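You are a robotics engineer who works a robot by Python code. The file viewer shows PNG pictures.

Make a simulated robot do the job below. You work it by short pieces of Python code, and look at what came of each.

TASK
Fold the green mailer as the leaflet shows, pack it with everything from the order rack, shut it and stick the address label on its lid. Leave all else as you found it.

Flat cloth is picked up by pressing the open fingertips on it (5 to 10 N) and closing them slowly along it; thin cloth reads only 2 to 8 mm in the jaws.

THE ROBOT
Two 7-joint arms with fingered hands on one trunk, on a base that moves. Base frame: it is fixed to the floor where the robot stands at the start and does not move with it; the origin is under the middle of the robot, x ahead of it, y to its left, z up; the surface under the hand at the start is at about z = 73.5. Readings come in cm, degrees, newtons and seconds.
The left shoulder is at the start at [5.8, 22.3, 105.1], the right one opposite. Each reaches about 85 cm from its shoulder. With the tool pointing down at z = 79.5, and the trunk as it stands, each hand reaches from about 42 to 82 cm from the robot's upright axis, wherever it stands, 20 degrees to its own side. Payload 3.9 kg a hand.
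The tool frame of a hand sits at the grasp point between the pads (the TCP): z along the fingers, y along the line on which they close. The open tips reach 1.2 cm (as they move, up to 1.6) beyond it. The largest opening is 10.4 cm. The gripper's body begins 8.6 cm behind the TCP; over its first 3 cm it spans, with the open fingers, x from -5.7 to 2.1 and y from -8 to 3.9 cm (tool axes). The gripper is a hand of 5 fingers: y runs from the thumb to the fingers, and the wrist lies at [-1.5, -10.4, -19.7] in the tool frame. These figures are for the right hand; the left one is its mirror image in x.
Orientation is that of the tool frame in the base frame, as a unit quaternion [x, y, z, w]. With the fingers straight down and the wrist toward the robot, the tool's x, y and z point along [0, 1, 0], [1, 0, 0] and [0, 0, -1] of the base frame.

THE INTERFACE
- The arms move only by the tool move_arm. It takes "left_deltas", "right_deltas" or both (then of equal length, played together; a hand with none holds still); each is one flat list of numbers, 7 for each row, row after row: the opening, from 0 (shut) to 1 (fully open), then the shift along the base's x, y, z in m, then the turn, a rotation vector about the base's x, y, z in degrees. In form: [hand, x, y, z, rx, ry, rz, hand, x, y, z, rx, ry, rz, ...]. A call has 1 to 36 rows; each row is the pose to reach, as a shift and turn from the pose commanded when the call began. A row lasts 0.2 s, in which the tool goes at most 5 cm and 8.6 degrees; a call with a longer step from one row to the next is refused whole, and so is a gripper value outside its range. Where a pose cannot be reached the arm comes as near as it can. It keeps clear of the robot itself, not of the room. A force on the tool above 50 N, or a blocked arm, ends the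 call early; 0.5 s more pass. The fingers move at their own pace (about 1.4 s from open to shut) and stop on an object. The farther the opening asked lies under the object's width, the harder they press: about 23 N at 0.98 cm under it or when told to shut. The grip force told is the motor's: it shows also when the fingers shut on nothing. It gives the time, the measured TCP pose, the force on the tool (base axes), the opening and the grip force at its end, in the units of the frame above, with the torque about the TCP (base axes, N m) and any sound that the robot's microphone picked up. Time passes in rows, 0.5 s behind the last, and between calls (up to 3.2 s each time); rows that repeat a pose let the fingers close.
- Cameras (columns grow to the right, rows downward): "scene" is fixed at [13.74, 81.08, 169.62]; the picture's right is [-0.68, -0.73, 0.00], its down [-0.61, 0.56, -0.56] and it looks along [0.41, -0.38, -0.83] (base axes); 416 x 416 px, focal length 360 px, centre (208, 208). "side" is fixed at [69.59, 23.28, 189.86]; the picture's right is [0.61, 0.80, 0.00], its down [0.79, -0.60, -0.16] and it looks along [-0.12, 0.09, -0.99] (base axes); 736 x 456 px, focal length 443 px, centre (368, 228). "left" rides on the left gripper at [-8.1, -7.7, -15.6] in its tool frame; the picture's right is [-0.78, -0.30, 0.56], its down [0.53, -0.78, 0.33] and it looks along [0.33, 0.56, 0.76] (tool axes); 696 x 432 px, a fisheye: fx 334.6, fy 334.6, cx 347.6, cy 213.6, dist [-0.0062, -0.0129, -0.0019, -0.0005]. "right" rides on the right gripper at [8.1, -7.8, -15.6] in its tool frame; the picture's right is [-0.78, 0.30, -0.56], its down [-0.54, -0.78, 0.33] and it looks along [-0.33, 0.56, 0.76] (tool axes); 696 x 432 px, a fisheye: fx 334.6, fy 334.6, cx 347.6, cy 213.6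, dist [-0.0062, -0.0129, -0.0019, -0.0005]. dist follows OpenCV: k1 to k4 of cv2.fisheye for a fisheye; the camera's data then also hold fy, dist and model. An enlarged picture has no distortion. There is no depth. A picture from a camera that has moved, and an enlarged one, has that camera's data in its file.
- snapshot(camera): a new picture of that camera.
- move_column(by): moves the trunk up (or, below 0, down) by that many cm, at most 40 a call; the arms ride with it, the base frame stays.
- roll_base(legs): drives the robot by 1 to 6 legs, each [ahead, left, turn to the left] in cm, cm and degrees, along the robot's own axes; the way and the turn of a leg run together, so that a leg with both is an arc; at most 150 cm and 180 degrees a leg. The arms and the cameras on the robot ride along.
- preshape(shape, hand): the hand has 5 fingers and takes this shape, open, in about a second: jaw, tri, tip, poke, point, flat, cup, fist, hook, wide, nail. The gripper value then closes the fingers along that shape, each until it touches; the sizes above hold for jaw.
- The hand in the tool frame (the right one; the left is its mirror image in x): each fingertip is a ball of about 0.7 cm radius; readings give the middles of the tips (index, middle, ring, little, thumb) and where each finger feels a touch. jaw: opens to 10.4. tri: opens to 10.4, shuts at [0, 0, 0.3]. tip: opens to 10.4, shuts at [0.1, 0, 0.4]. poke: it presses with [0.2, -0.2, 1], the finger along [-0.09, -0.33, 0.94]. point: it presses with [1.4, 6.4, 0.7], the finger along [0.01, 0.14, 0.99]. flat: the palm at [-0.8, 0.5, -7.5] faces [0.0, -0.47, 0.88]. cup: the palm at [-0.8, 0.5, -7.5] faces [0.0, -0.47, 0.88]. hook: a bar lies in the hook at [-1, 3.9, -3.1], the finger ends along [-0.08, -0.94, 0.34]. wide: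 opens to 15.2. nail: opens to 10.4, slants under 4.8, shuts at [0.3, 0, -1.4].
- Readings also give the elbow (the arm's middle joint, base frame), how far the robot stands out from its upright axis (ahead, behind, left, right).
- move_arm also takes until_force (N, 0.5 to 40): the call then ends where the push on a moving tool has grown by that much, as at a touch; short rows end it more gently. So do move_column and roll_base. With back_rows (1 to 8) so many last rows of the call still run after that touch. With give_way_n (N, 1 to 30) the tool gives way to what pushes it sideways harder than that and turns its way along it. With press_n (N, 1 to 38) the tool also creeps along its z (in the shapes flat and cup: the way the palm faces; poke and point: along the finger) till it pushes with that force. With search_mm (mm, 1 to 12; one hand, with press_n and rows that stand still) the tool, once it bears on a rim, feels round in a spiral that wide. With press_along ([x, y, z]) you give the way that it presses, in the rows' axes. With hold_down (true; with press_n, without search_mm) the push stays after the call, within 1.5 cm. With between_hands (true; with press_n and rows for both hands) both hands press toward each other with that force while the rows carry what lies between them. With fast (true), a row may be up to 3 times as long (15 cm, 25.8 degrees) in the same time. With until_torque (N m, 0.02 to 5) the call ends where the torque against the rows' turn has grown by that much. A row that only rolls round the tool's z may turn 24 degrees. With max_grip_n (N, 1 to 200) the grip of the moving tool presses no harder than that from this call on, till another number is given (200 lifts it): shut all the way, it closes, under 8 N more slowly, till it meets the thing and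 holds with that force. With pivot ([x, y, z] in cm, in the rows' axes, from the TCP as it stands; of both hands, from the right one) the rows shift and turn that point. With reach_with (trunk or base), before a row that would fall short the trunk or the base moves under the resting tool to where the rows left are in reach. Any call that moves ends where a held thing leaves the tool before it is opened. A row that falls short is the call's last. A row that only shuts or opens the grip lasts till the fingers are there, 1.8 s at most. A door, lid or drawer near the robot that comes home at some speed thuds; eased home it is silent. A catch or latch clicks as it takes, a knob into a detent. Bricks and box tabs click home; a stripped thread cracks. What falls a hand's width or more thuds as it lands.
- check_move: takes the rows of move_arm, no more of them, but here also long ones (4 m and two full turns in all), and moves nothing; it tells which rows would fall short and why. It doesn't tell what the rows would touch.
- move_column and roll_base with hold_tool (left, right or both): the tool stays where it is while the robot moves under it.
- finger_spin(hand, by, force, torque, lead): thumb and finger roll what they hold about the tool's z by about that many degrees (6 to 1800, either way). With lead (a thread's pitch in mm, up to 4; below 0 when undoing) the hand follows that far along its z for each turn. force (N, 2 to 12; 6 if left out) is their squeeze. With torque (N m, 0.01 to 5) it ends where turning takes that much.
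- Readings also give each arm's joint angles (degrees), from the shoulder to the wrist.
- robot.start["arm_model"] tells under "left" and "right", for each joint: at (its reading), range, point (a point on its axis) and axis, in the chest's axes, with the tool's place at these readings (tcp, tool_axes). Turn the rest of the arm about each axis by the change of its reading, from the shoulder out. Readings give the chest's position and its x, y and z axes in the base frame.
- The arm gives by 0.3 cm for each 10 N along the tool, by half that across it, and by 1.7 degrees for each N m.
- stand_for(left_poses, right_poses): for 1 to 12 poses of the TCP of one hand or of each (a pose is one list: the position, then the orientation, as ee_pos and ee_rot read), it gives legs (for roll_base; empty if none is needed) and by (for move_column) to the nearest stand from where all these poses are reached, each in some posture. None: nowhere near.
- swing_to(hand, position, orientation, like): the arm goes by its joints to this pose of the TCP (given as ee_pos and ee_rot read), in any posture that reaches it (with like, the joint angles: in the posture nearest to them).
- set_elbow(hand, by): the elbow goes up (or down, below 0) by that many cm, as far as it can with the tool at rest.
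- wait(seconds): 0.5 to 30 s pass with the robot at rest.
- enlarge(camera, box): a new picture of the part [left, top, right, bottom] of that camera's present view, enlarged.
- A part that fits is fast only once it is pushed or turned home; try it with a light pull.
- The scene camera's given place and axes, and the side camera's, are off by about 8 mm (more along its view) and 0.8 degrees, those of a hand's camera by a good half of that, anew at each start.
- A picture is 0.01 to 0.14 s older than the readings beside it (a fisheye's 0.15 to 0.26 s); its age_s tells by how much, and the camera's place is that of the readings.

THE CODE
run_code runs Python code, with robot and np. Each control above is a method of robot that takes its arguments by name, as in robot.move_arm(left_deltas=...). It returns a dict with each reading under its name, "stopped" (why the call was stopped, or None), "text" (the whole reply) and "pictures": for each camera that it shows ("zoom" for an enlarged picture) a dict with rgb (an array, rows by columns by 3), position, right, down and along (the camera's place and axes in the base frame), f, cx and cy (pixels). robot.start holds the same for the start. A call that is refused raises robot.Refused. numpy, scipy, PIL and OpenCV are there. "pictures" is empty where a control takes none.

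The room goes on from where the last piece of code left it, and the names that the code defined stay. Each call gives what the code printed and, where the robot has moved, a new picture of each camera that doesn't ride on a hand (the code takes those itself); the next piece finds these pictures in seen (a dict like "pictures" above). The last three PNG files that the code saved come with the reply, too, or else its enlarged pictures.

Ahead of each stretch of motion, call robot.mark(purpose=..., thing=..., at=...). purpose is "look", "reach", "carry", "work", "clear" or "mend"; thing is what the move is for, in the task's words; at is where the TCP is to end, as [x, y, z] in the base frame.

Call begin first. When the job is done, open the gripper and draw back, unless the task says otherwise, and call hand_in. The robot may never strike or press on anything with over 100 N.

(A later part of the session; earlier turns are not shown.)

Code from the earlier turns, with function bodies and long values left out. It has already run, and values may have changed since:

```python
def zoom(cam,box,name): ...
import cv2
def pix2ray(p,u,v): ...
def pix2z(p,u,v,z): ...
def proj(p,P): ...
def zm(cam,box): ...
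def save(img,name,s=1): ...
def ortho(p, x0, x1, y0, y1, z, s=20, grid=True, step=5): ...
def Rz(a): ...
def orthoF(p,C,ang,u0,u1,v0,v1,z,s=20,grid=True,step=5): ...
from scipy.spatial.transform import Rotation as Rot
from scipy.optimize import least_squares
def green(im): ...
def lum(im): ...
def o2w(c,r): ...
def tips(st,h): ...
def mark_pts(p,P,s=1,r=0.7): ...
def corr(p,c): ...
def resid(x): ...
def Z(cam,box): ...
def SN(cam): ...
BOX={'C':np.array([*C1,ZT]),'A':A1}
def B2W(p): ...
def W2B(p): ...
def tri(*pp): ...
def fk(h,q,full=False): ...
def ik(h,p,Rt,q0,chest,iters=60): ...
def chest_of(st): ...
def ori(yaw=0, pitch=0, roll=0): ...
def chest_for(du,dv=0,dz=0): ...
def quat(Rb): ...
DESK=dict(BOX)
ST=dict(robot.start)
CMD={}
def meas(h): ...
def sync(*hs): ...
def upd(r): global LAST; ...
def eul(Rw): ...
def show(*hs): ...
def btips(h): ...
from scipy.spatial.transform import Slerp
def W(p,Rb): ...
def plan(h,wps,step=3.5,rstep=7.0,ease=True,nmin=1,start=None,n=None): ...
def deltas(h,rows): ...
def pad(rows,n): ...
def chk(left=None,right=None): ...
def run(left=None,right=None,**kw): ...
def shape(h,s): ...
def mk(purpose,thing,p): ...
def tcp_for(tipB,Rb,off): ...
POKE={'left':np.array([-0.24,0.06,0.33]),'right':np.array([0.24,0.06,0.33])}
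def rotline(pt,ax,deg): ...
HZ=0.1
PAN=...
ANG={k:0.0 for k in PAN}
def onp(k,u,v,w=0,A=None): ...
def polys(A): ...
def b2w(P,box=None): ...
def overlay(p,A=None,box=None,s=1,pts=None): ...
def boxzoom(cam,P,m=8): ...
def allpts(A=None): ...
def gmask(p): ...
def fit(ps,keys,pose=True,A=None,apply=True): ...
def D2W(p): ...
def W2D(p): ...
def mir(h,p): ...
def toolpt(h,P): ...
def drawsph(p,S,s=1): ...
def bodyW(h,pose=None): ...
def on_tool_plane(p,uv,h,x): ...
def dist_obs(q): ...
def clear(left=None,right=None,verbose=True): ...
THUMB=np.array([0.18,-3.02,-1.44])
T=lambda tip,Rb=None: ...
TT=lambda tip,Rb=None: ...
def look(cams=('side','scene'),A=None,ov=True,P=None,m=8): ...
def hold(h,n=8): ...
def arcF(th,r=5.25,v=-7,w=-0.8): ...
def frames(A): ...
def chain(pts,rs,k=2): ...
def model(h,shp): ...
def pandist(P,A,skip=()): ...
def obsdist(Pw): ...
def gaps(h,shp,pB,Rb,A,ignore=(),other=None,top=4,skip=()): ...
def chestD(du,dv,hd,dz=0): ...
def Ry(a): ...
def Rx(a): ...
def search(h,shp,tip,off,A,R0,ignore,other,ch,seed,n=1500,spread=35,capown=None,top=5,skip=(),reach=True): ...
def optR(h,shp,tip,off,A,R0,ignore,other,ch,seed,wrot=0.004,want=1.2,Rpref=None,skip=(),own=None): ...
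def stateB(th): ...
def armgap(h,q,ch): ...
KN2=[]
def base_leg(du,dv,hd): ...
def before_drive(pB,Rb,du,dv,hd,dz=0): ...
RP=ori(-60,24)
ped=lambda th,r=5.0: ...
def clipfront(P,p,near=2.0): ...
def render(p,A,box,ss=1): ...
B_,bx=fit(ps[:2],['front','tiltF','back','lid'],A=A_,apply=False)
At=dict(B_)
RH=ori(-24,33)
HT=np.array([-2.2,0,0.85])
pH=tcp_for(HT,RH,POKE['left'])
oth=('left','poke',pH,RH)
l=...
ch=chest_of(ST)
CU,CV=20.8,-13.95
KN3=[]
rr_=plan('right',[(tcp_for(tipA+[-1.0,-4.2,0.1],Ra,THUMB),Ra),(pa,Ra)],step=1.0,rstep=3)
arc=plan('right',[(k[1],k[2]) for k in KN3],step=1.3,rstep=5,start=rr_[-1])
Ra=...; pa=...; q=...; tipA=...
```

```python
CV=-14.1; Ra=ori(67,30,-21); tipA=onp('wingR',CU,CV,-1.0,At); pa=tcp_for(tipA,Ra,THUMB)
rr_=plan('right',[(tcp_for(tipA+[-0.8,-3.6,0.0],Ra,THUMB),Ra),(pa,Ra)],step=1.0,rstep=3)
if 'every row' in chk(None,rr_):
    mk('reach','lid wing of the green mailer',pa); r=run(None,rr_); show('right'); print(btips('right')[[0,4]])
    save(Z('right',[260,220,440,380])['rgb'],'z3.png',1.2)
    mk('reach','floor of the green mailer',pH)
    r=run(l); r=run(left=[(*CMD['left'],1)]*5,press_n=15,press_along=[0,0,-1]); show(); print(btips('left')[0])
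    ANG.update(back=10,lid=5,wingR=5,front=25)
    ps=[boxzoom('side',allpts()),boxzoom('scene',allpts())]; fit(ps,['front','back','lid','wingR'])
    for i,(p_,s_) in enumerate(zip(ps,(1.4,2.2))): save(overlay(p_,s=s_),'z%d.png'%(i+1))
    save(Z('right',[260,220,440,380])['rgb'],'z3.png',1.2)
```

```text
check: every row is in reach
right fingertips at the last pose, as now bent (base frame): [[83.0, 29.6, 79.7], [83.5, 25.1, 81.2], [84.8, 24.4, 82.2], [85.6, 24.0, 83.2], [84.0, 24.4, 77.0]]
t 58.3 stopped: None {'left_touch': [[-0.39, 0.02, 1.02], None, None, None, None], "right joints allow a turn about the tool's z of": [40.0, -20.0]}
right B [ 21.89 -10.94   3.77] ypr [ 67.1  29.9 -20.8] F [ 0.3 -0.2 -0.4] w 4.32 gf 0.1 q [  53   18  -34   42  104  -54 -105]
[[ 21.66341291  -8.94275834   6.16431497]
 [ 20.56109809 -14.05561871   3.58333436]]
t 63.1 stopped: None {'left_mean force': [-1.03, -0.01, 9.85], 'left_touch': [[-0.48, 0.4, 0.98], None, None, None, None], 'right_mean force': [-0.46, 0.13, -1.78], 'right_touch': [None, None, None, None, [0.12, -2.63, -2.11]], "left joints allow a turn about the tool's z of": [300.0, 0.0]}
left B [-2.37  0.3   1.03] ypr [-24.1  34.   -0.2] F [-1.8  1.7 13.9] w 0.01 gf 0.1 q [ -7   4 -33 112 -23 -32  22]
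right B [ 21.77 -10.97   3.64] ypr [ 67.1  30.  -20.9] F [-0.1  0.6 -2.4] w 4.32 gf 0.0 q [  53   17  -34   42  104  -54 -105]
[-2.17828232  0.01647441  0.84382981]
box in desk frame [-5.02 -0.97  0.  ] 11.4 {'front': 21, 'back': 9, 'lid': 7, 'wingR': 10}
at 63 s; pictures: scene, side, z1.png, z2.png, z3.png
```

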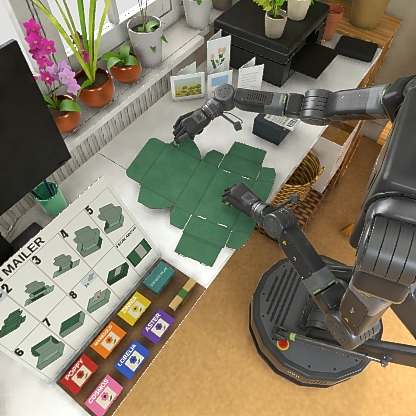

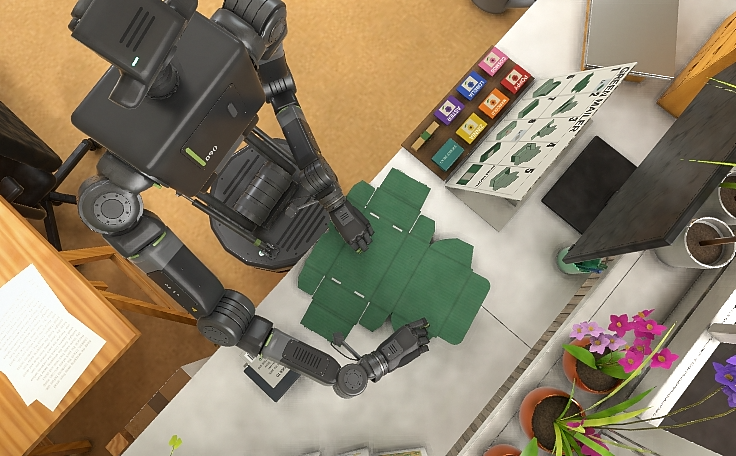

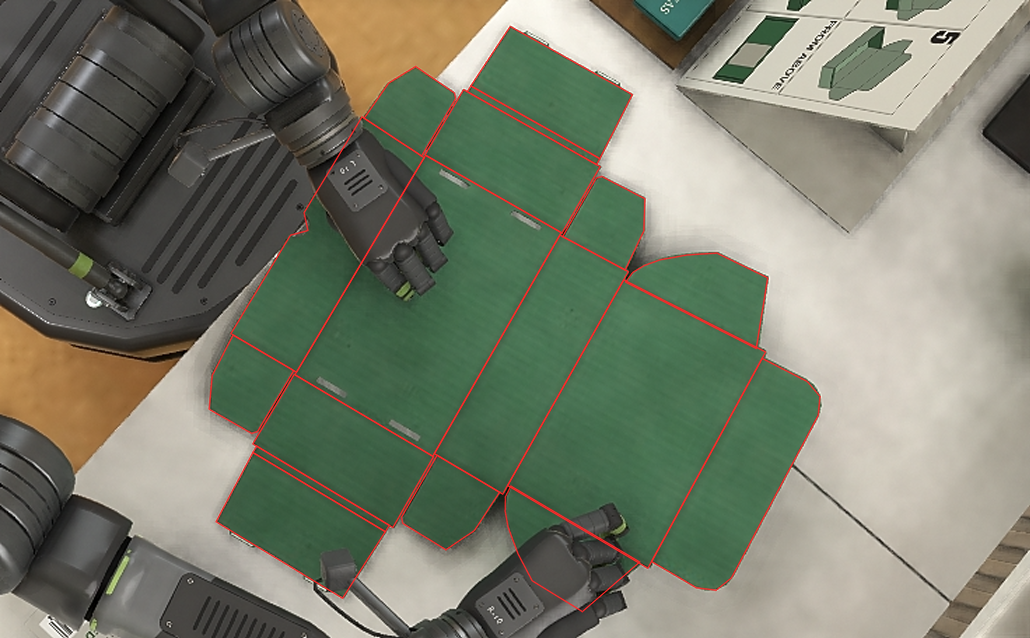

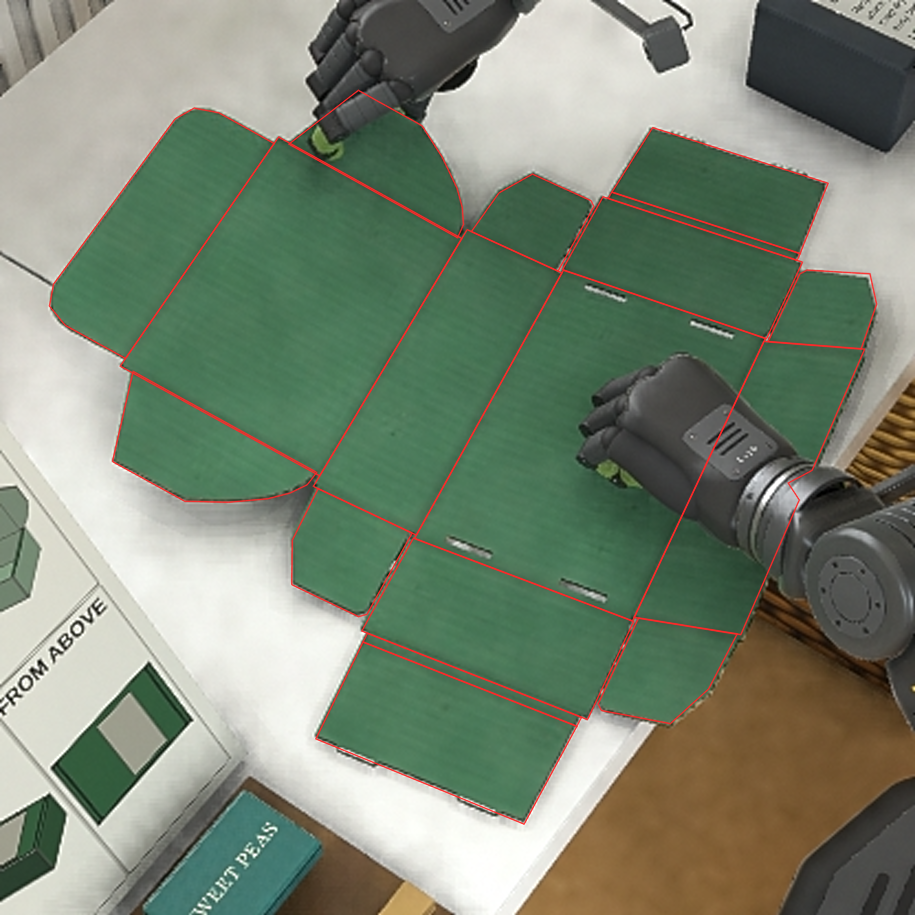

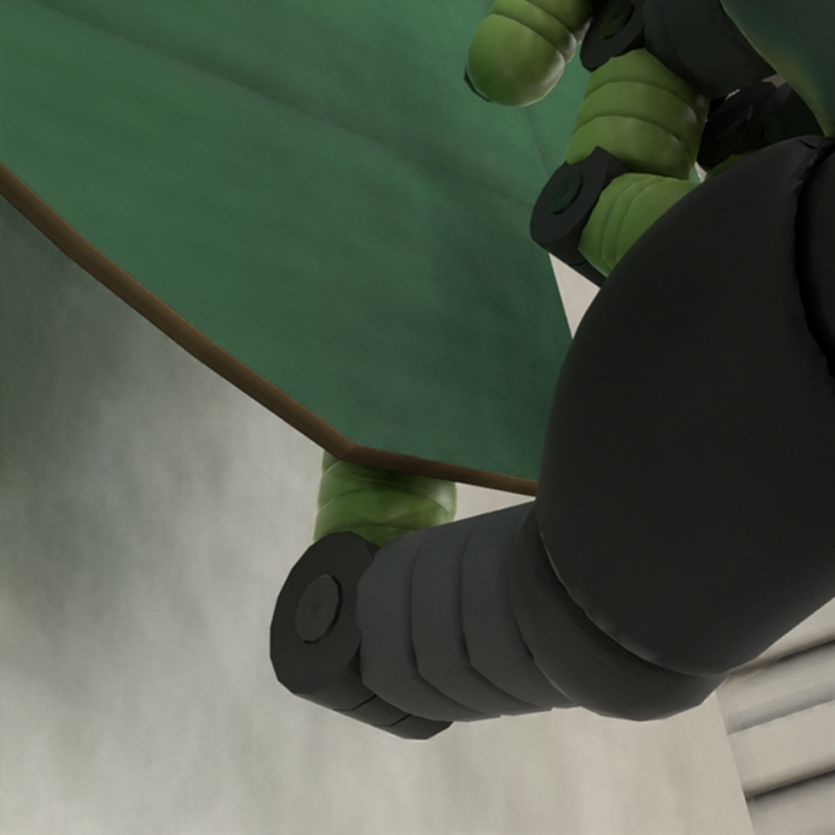

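```python
KN=[(th,tcp_for(onp('wingR',CU,CV,-0.8,stateB(th)),Rb,THUMB),Rb) for th,pB,Rb in KN3]
mk('work','back wall of the green mailer',KN[1][1])
run(left=[(*CMD['left'],1)]*2,press_n=20,press_along=[0,0,-1])
arc=plan('right',[(k[1],k[2]) for k in KN[:2]],step=1.1,rstep=5); r=run(None,pad(arc,len(arc)+1)); show(); print(btips('left')[0])
ANG.update(back=45,lid=9,wingR=12)
def refit(keys,third=None,pose=True):
    global ps
    ps=[boxzoom('side',allpts()),boxzoom('scene',allpts())]; fit(ps,keys,pose=pose)
    for i,(p_,s_) in enumerate(zip(ps,(1.3,2.0))): save(overlay(p_,s=s_),'z%d.png'%(i+1))
    if third: save(overlay(Z(*third),s=1.3),'z3.png')
refit(['back','lid','wingR'],('right',[160,130,480,400]))
```

```text
t 66.5 stopped: None {'left_touch': [[-0.35, 0.24, 1.01], None, None, None, None], 'right_touch': [None, None, None, None, [0.19, -2.46, -1.88]], "right joints allow a turn about the tool's z of": [70.0, -100.0]}
left B [-2.07  0.34  1.06] ypr [-23.8  34.5  -0.3] F [ 1.6  1.  17.5] w 0.01 gf 0.0 q [ -7   3 -33 112 -24 -32  22]
right B [ 14.95 -11.03  10.35] ypr [108.4  11.2 -35.5] F [ 1.4 -0.2 -2.5] w 4.37 gf 0.1 q [  56   27  -41   63  100  -74 -114]
[-1.98183905  0.03429535  0.85885761]
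box in desk frame [-4.95 -1.    0.  ] 11.3 {'back': 44, 'lid': 9, 'wingR': 17}
at 67 s; pictures: scene, side, z1.png, z2.png, z3.png
```

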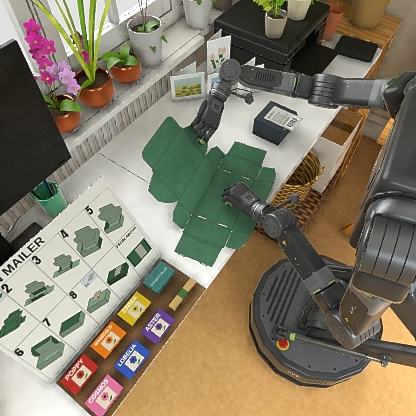

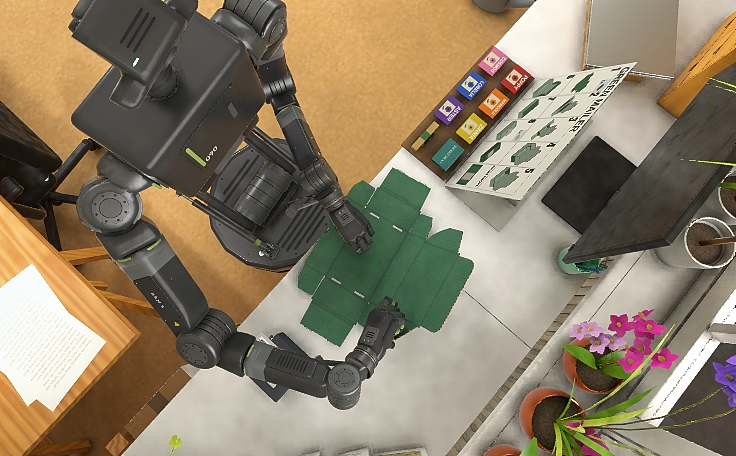

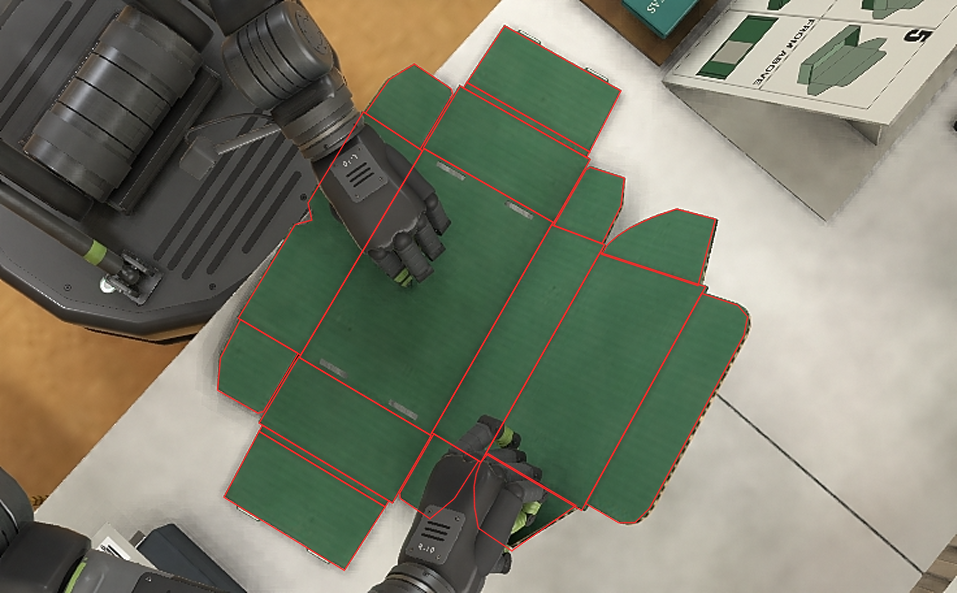

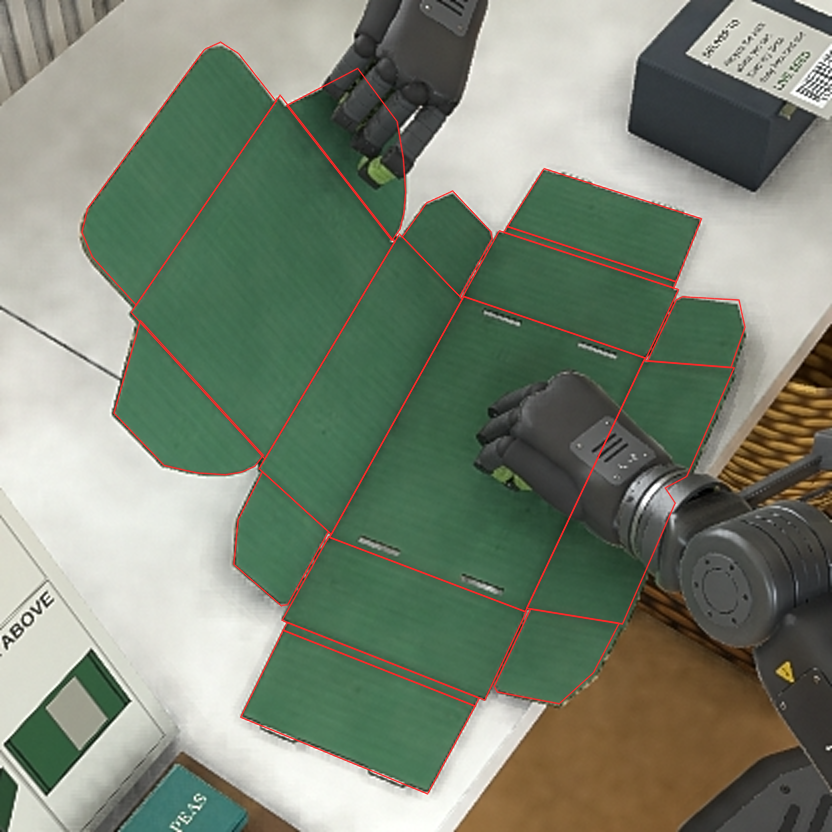

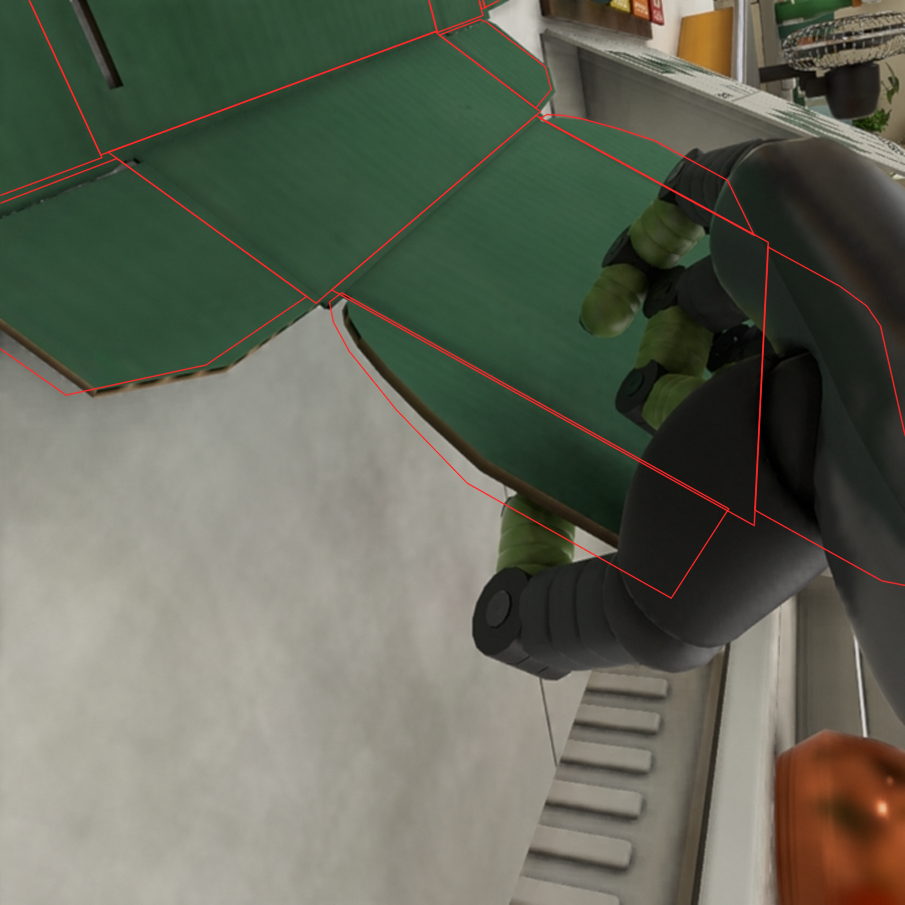

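```python
def stateB(th): return dict(ANG,back=th,lid=10,wingR=22)
CU,CV=21.0,-13.5
KN=[(th,tcp_for(onp('wingR',CU,CV,-0.8,stateB(th)),Rb,THUMB),Rb) for th,pB,Rb in KN3]
for th,pB,Rb in KN[2:]: print(th,gaps('right','nail',pB,Rb,stateB(th),('t6','t5'),oth,3))
mk('work','back wall of the green mailer',KN[3][1])
arc=plan('right',[(k[1],k[2]) for k in KN[2:4]],step=1.1,rstep=5); r=run(None,pad(arc,len(arc)+1)); show(); print(btips('left')[0])
ANG.update(back=85,lid=10,wingR=22)
refit(['back','lid','wingR'],('right',[160,130,480,400]))
```

```text
65 [(0.24, 'wingR', 't3'), (2.62, 'lid', 'l4'), (3.0, 'tuck', 'l4')]
85 [(0.64, 'wingR', 't3'), (2.94, 'lid', 'l4'), (3.33, 'tuck', 'l4')]
100 [(0.77, 'wingR', 't2'), (2.84, 'lid', 'l4'), (3.23, 'tuck', 'l4')]
118 [(0.98, 'wingR', 't2'), (2.3, 'disp', 'b8'), (2.39, 'lid', 'l4')]
t 69.3 stopped: None {'left_touch': [[-0.41, 0.11, 1.0], None, None, None, None], 'right_touch': [None, None, None, None, [0.02, -2.31, -1.69]], "right joints allow a turn about the tool's z of": [200.0, -190.0]}
left B [-2.15  0.38  1.07] ypr [-23.8  34.4  -0.2] F [ 1.9  0.9 18. ] w 0.01 gf 0.0 q [ -6   3 -33 111 -24 -31  22]
right B [  4.73 -10.51  13.16] ypr [159.5 -26.6 -59.4] F [ 1.2 -0.6 -0.9] w 4.37 gf 0.0 q [  38   43  -35   98  102  -66 -142]
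[-2.0615166   0.0750667   0.86806097]
box in desk frame [-4.99 -1.02  0.  ] 11.4 {'back': 83, 'lid': 7, 'wingR': 31}
at 69 s; pictures: scene, side, z1.png, z2.png, z3.png
```

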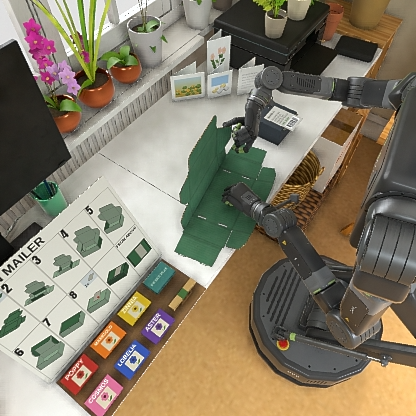

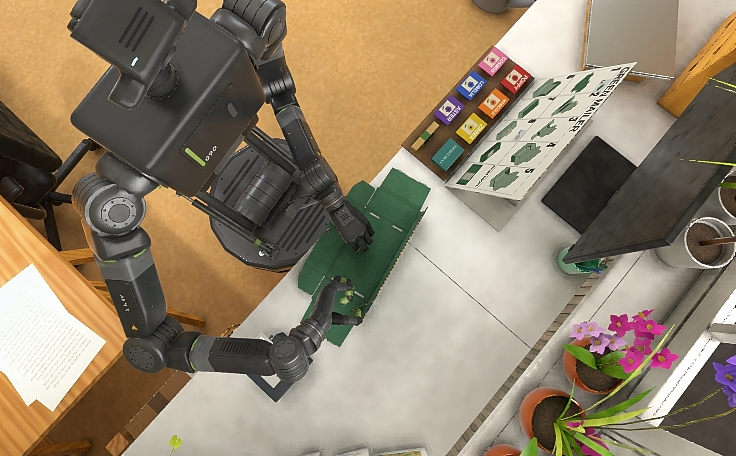

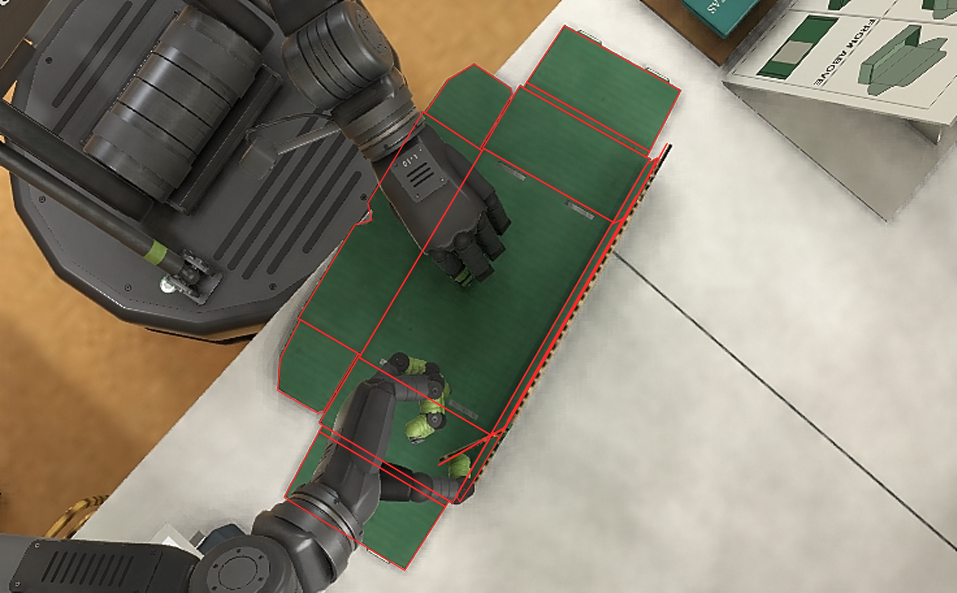

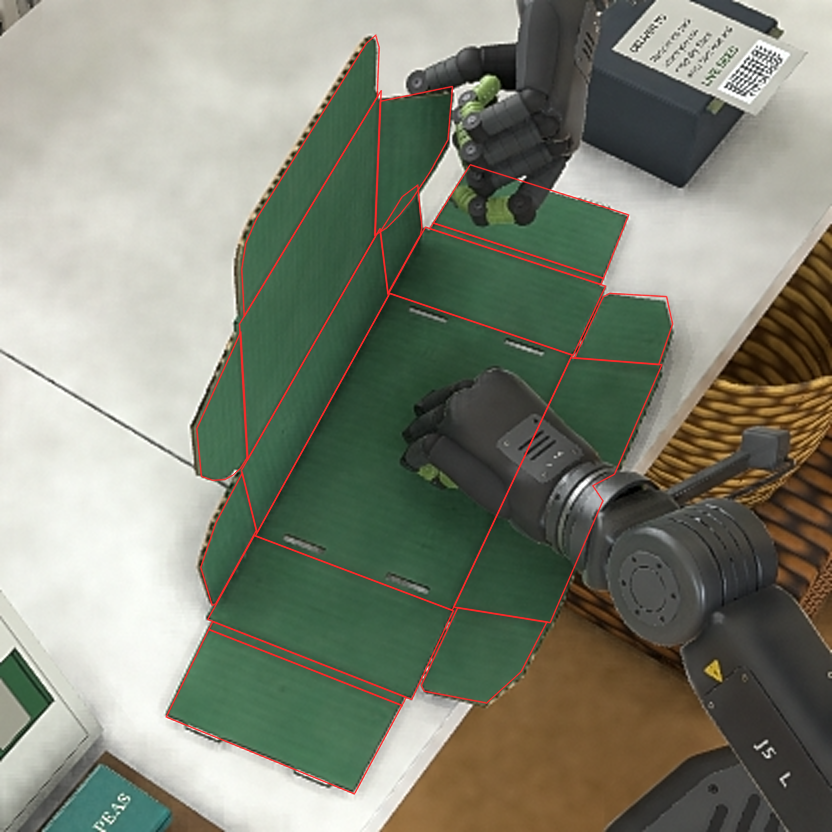

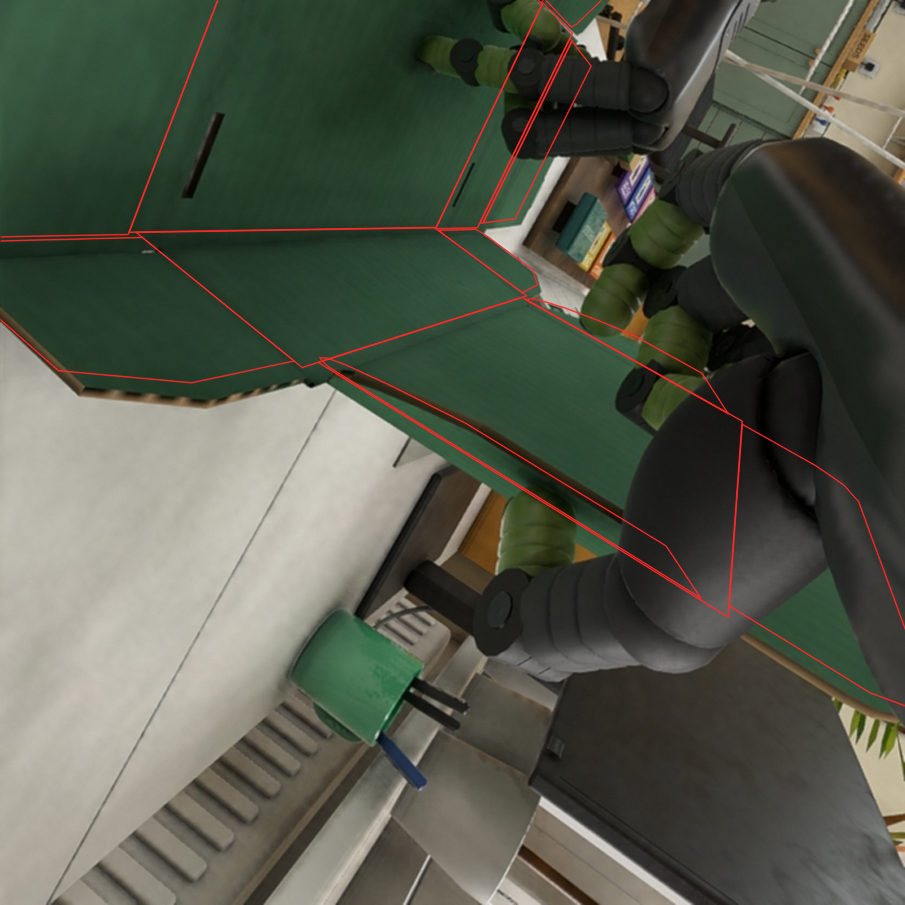

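```python
def stateB(th): return dict(ANG,back=th,lid=7,wingR=28)
KN=[]
for (th,cv),(t0,pB,Rb) in zip(((92,-12.4),(102,-11.7),(115,-11.5)),(KN3[3],KN3[4],KN3[5])):
    A=stateB(th); Rb=Rb if th<115 else Slerp([0,1],Rot.from_matrix([KN3[4][2],KN3[5][2]]))(0.8).as_matrix()
    pB=tcp_for(onp('wingR',21,cv,-0.8,A),Rb,THUMB); KN.append((th,pB,Rb)); print(th,gaps('right','nail',pB,Rb,A,('t6','t5'),oth,3),gaps('left','poke',pH,RH,A,('i6','i5','i4'),top=2))
arc=plan('right',[(k[1],k[2]) for k in KN],step=1.0,rstep=5)
if 'every row' in chk(None,arc):
    mk('work','back wall of the green mailer',KN[-1][1])
    r=run(None,pad(arc,len(arc)+2)); show(); print(btips('left')[0])
    ANG.update(back=115,lid=7,wingR=28)
    refit(['back','lid','wingR'],('right',[160,130,480,400]))
```

```text
92 [(-0.04, 'wingR', 't2'), (2.2, 'lid', 'l4'), (2.44, 'tuck', 'l4')] [(1.16, 'front', 't2'), (1.6, 'floor', 't4')]
102 [(0.14, 'wingR', 't2'), (2.04, 'lid', 'l4'), (2.21, 'tuck', 'l4')] [(1.16, 'front', 't2'), (1.6, 'floor', 't4')]
115 [(0.59, 'wingR', 't2'), (1.63, 'lid', 'l4'), (1.75, 'tuck', 'l4')] [(1.16, 'front', 't2'), (1.6, 'floor', 't4')]
check: every row is in reach
right fingertips at the last pose, as now bent (base frame): [[58.7, 19.9, 83.0], [59.7, 17.0, 86.6], [59.0, 17.0, 88.3], [58.4, 17.0, 89.5], [63.5, 18.6, 86.1]]
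t 71.6 stopped: None {'left_mean force': [2.98, 1.94, 17.64], 'left_touch': [[-0.36, 0.2, 0.99], None, None, None, None], 'right_mean force': [1.46, -1.59, 0.65], 'right_touch': [None, None, None, None, [-0.22, -2.38, -0.71]], "right joints allow a turn about the tool's z of": [230.0, -170.0]}
left B [-2.11  0.4   1.06] ypr [-23.8  34.5  -0.2] F [ 3.8  0.3 17.2] w 0.01 gf 0.0 q [ -6   3 -33 111 -24 -31  22]
right B [-1.75 -9.23 10.74] ypr [-166.4  -56.2  -51.6] F [ 0.9 -2.  -0.1] w 4.37 gf 0.1 q [  28   49  -36  113   92  -60 -154]
[-2.02269207  0.09572526  0.85820027]
box in desk frame [-4.96 -1.11  0.  ] 11.3 {'back': 123, 'lid': 10, 'wingR': 29}
at 72 s; pictures: scene, side, z1.png, z2.png, z3.png
```

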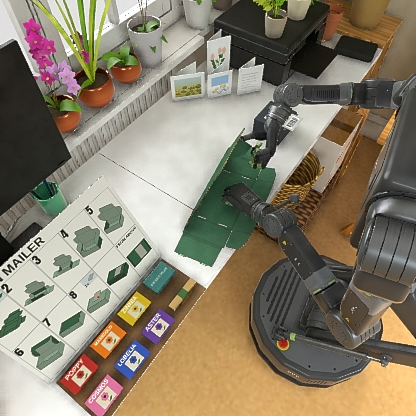

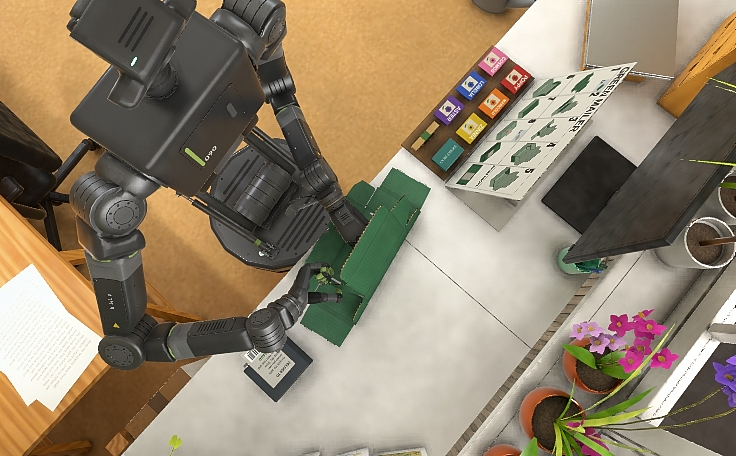

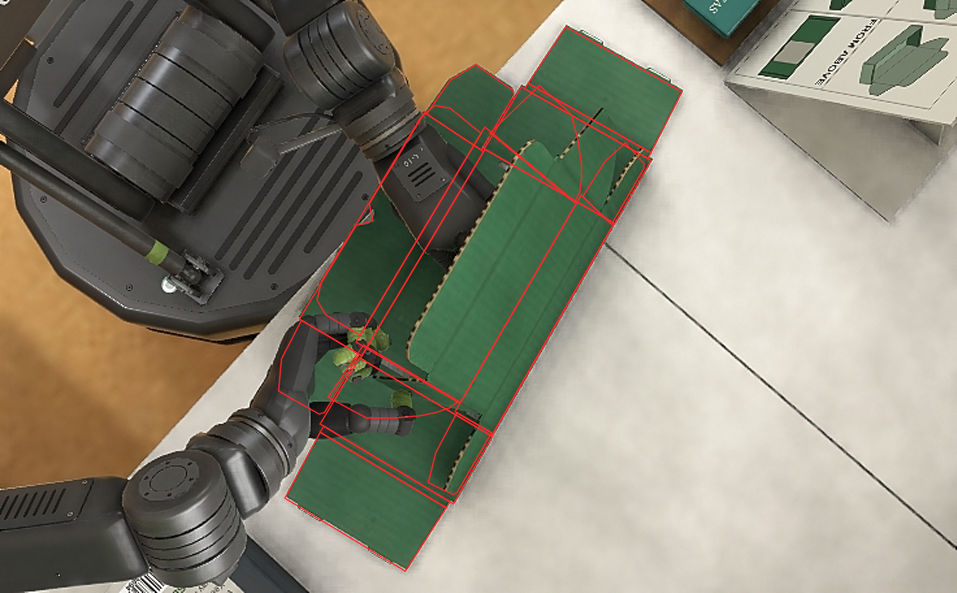

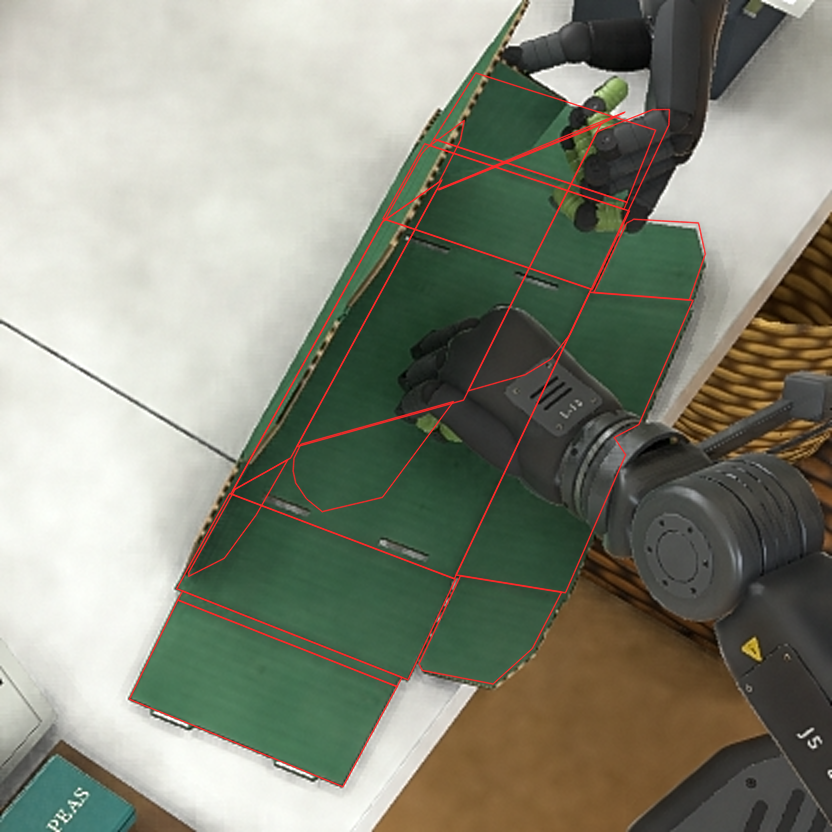

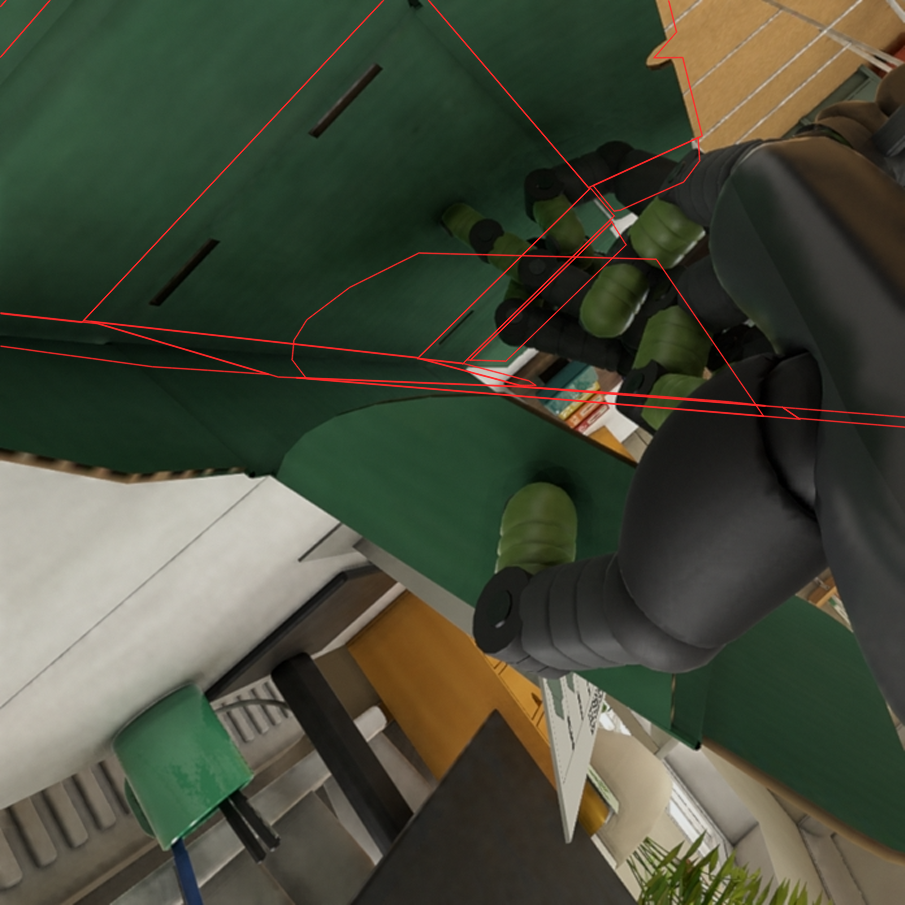

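```python
def edge_samples(step=0.6):
    E={}
    for k,(par,pt,ax,poly) in PAN.items():
        pl=np.array(poly); pts=[]
        for a,b in zip(pl,np.roll(pl,-1,0)):
            m=(a+b)/2; crease=False
            for k2,(par2,pt2,ax2,_) in PAN.items():
                if par2 is None or (k2!=k and par2!=k): continue
                i=0 if ax2[1]!=0 else 1
                if abs(a[i]-pt2[i])<0.02 and abs(b[i]-pt2[i])<0.02: crease=True
            if crease: continue
            n=max(1,int(np.linalg.norm(b-a)/step)); pts+=[a+(b-a)*(j+.5)/n for j in range(n)]
        E[k]=np.array([[*p,HZ,1] for p in pts]).reshape(-1,4)
    return E
ES=edge_samples()
def inpoly(Q,pl):
    a=pl; e=np.roll(pl,-1,0)-a
    cr=((a[None,:,1]>Q[:,None,1])!=((a+e)[None,:,1]>Q[:,None,1]))&(Q[:,None,0]<a[None,:,0]+e[None,:,0]*(Q[:,None,1]-a[None,:,1])/np.where(e[:,1]==0,1e-9,e[:,1])[None])
    return cr.sum(1)%2==1
def visible(P,own,A,cam):
    T=frames(A); vis=np.ones(len(P),bool)
    for k in PAN:
        Q=(P-T[k][:3,3])@T[k][:3,:3]; c=(cam-T[k][:3,3])@T[k][:3,:3]
        t=(HZ-Q[:,2])/(c[2]-Q[:,2]+1e-9); X=Q+(c-Q)*t[:,None]
        vis&=~((t*np.linalg.norm(c-Q,axis=1)>0.5)&(t<1)&(own!=k)&inpoly(X[:,:2],np.array(PAN[k][3])))
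    return vis
def epts(A):
    T=frames(A); return np.vstack([(ES[k]@T[k].T)[:,:3] for k in ES])
EOWN=np.concatenate([[k]*len(ES[k]) for k in ES])
from scipy.ndimage import map_coordinates
def efit(ps,keys,A=None,pose=True,apply=True,starts=None):
    A=dict(A or ANG); DT=[]
    for p in ps:
        g=cv2.GaussianBlur(p['rgb'],(0,0),1.0); e=cv2.Canny(g,22,55,L2gradient=True)
        near=cv2.dilate((gmask(p)>0.6).astype(np.uint8),np.ones((9,9),np.uint8)); e=e*near
        DT.append(cv2.distanceTransform(255-e,cv2.DIST_L2,3))
    def un(x,A0):
        B=dict(A0); box=dict(BOX); i=0
        if pose: box={'C':BOX['C']+np.array([x[0],x[1],0]),'A':BOX['A']+x[2]*3}; i=3
        for k,a in zip(keys,x[i:]): B[k]=A0[k]+a*8
        return B,box
    def res(x,A0,V):
        B,box=un(x,A0); P=b2w(epts(B),box); out=[]
        for p,dt,v in zip(ps,DT,V):
            Q=P[v]; uv=proj(p,Q)-0.5; d=map_coordinates(dt,[uv[:,1],uv[:,0]],order=1,mode='nearest')*((Q-p['position'])@p['along'])/p['f']; out.append(d)
        return np.concatenate(out+[x*0.004])
    best=None
    for s in (starts or [{}]):
        A0=dict(A,**s); x=np.zeros(len(keys)+3*pose)
        for fs in (0.5,0.25,0.12):
            B,box=un(x,A0); P=epts(B); Pw=b2w(P,box); V=[]
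            for p in ps:
                cam=(p['position']-box['C'])@Rz(box['A']); uv=proj(p,Pw); h,w=p['rgb'].shape[:2]
                V.append(visible(P,EOWN,B,cam)&((Pw-p['position'])@p['along']>3)&(uv[:,0]>2)&(uv[:,0]<w-2)&(uv[:,1]>2)&(uv[:,1]<h-2))
            x=least_squares(res,x,args=(A0,V),loss='cauchy',f_scale=fs,diff_step=None,x_scale=1,jac=lambda x,*a:np.stack([(res(x+d,*a)-res(x-d,*a))/0.06 for d in np.eye(len(x))*0.03],1),max_nfev=40).x
        sc=np.minimum(res(x,A0,V),0.3).mean()
        if best is None or sc<best[0]: best=(sc,*un(x,A0))
    sc,B,box=best
    if apply: ANG.update(B); BOX.update(box)
    print('efit',round(sc,3),'box in desk frame',((box['C']-DESK['C'])@Rz(DESK['A'])).round(2),round(box['A']-DESK['A'],1),{k:round(B[k]) for k in keys})
    return B,box
def overlay(p,A=None,box=None,s=1):
    A=A or ANG; box=box or BOX; im=cv2.resize(p['rgb'],None,fx=s,fy=s,interpolation=cv2.INTER_CUBIC)
    P=epts(A); Pw=b2w(P,box); v=visible(P,EOWN,A,(p['position']-box['C'])@Rz(box['A']))&((Pw-p['position'])@p['along']>2)
    for uv in proj(p,Pw[v])*s-0.5:
        if np.abs(uv).max()<1e4: cv2.circle(im,(int(uv[0]*8),int(uv[1]*8)),10,(255,40,40),-1,cv2.LINE_AA,3)
    return im
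def refit(keys,third=None,pose=True,starts=None,P=None):
    global ps
    P=allpts() if P is None else P
    ps=[boxzoom('side',P,10),boxzoom('scene',P,10)]; efit(ps,keys,pose=pose,starts=starts)
    for i,(p_,s_) in enumerate(zip(ps,(1.4,2.2))): save(overlay(p_,s=s_),'z%d.png'%(i+1))
    if third: save(overlay(Z(*third),s=1.3),'z3.png')
ANG.update(back=100,lid=5,wingR=65)
refit(['back','lid','wingR','front'],starts=[{},dict(back=95,wingR=55),dict(back=104,wingR=75)])
```

```text
efit 0.101 box in desk frame [-4.98 -0.94  0.  ] 11.3 {'back': 102, 'lid': 10, 'wingR': 69, 'front': 16}
at 72 s; pictures: z1.png, z2.png
```

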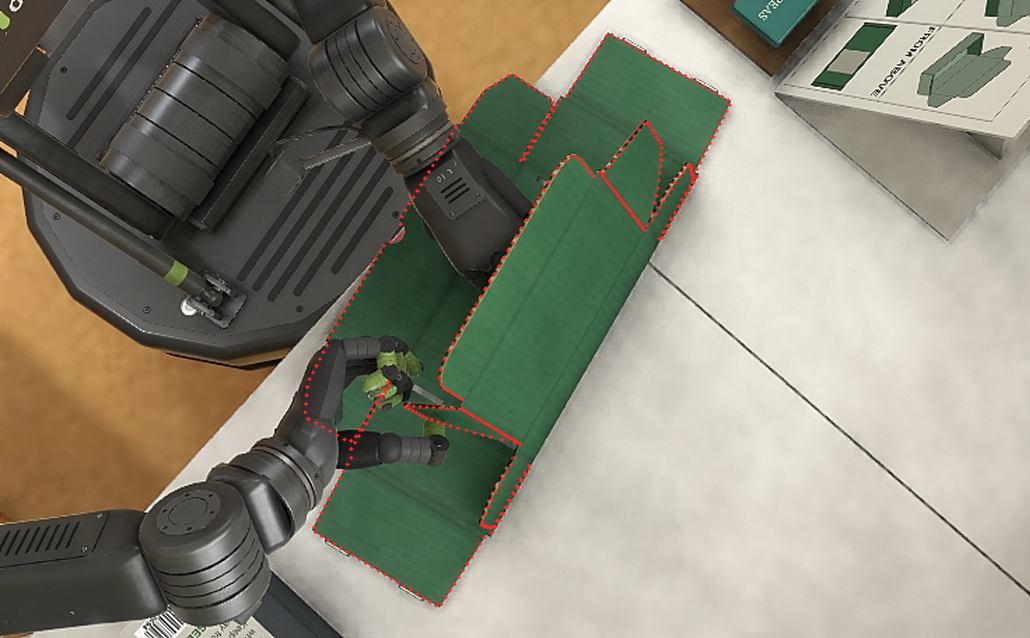

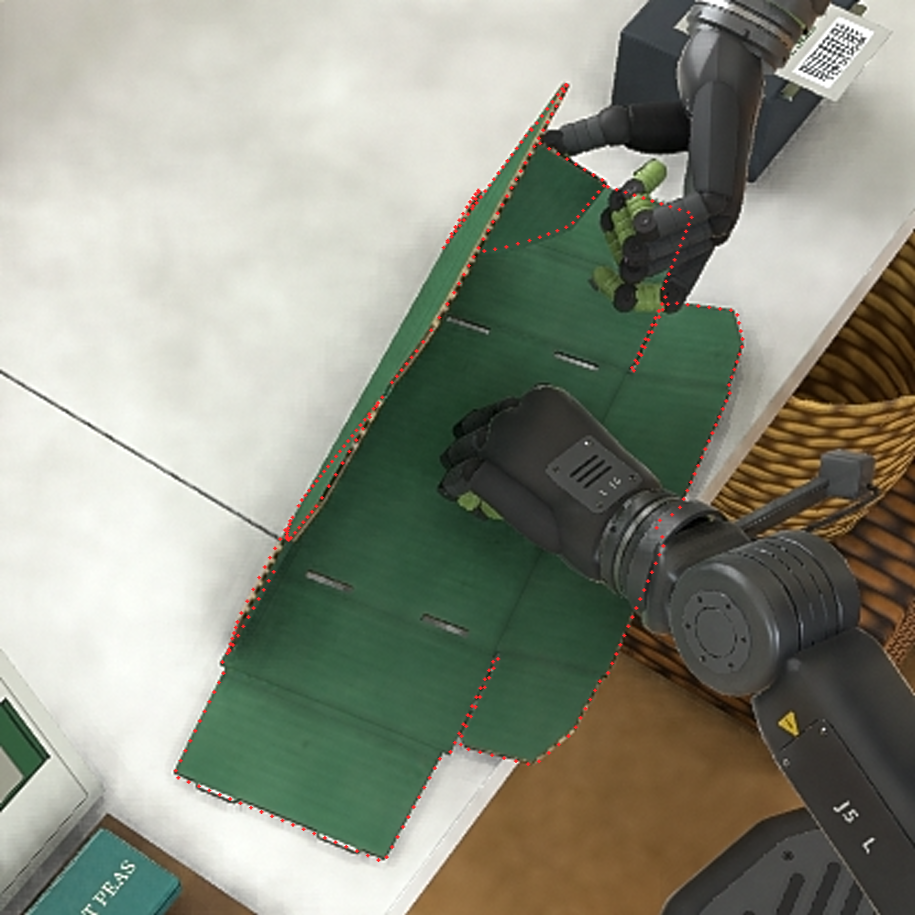

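```python
def cmdB(h): return W2B(CMD[h][0]),Rz(-BOX['A'])@CMD[h][1]
def pathgaps(h,shp,rows,A,ignore=(),other=None,skip=()):
    best={}
    for i,(p_,R_,g_) in enumerate(rows):
        for d,k,n in gaps(h,shp,W2B(p_),Rz(-BOX['A'])@R_,A,ignore,other,5,skip):
            if k not in best or d<best[k][0]: best[k]=(d,k,n,i)
    return sorted(best.values())[:5]
p,Rb=cmdB('right'); print(btips('right')[[0,4]])
Arest=dict(ANG,back=82,lid=3,wingR=45)
R1=Ry(12)@Rb; R2=Ry(25)@Rb
rr_=plan('right',[(p+[2.8,-1.5,1.5],R1),(p+[4.3,-5,3],R2),(p+[4,-9.5,4.5],R2)],step=1.3,rstep=5)
print(pathgaps('right','nail',rr_[4:],Arest,('t6','t5'))); clear(None,rr_)
if 'every row' in chk(None,rr_):
    mk('clear','back wall of the green mailer',p+[4,-9.5,4.5]); r=run(None,rr_); show()
    ANG.update(back=82,lid=3,wingR=45)
    refit(['back','lid','wingR','front'],starts=[{},dict(back=75,wingR=35),dict(back=90,wingR=55),dict(back=68)])
```

```text
[[ -4.65975332  -8.79533452   9.70912184]
 [ -0.80935374 -11.7795838   12.61569704]]
[(1.83, 'wingR', 't4', 0), (6.3, 'lid', 't4', 0), (6.34, 'disp', 'b8', 0), (7.95, 'tuck', 'l4', 1), (8.14, 'earBR', 't4', 0)]
left end q [ -5.   6. -35. 111. -26. -33.  27.] elbow D [-53.  18.   8.] ikerr 0.0
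right end q [  46.   47.  -34.   87.  111.  -91. -148.] elbow D [-23. -48.  24.] ikerr 0.0
near: {('right', 'disp'): (3.5, 0, 8)} arms (12.3, 0, 5, 6)
check: every row is in reach
right fingertips at the last pose, as now bent (base frame): [[65.8, 12.6, 88.9], [68.3, 10.2, 92.2], [68.3, 10.6, 94.0], [68.2, 10.7, 95.3], [71.4, 11.7, 89.9]]
t 75.0 stopped: None {'left_touch': [[-0.37, 0.03, 1.04], None, None, None, None], "right joints allow a turn about the tool's z of": [170.0, -40.0]}
left B [-2.14  0.31  1.06] ypr [-23.8  34.4  -0.2] F [ 3.8  0.1 18.6] w 0.01 gf 0.1 q [ -7   3 -33 111 -24 -31  22]
right B [  2.45 -18.5   15.2 ] ypr [161.9 -15.7 -50.9] F [ 0.4 -0.4 -0.2] w 4.37 gf 0.1 q [  47   48  -36   87  112  -90 -148]
efit 0.11 box in desk frame [-5.01 -0.93  0.  ] 11.3 {'back': 59, 'lid': 1, 'wingR': 40, 'front': 16}
at 75 s; pictures: scene, side, z1.png, z2.png
```

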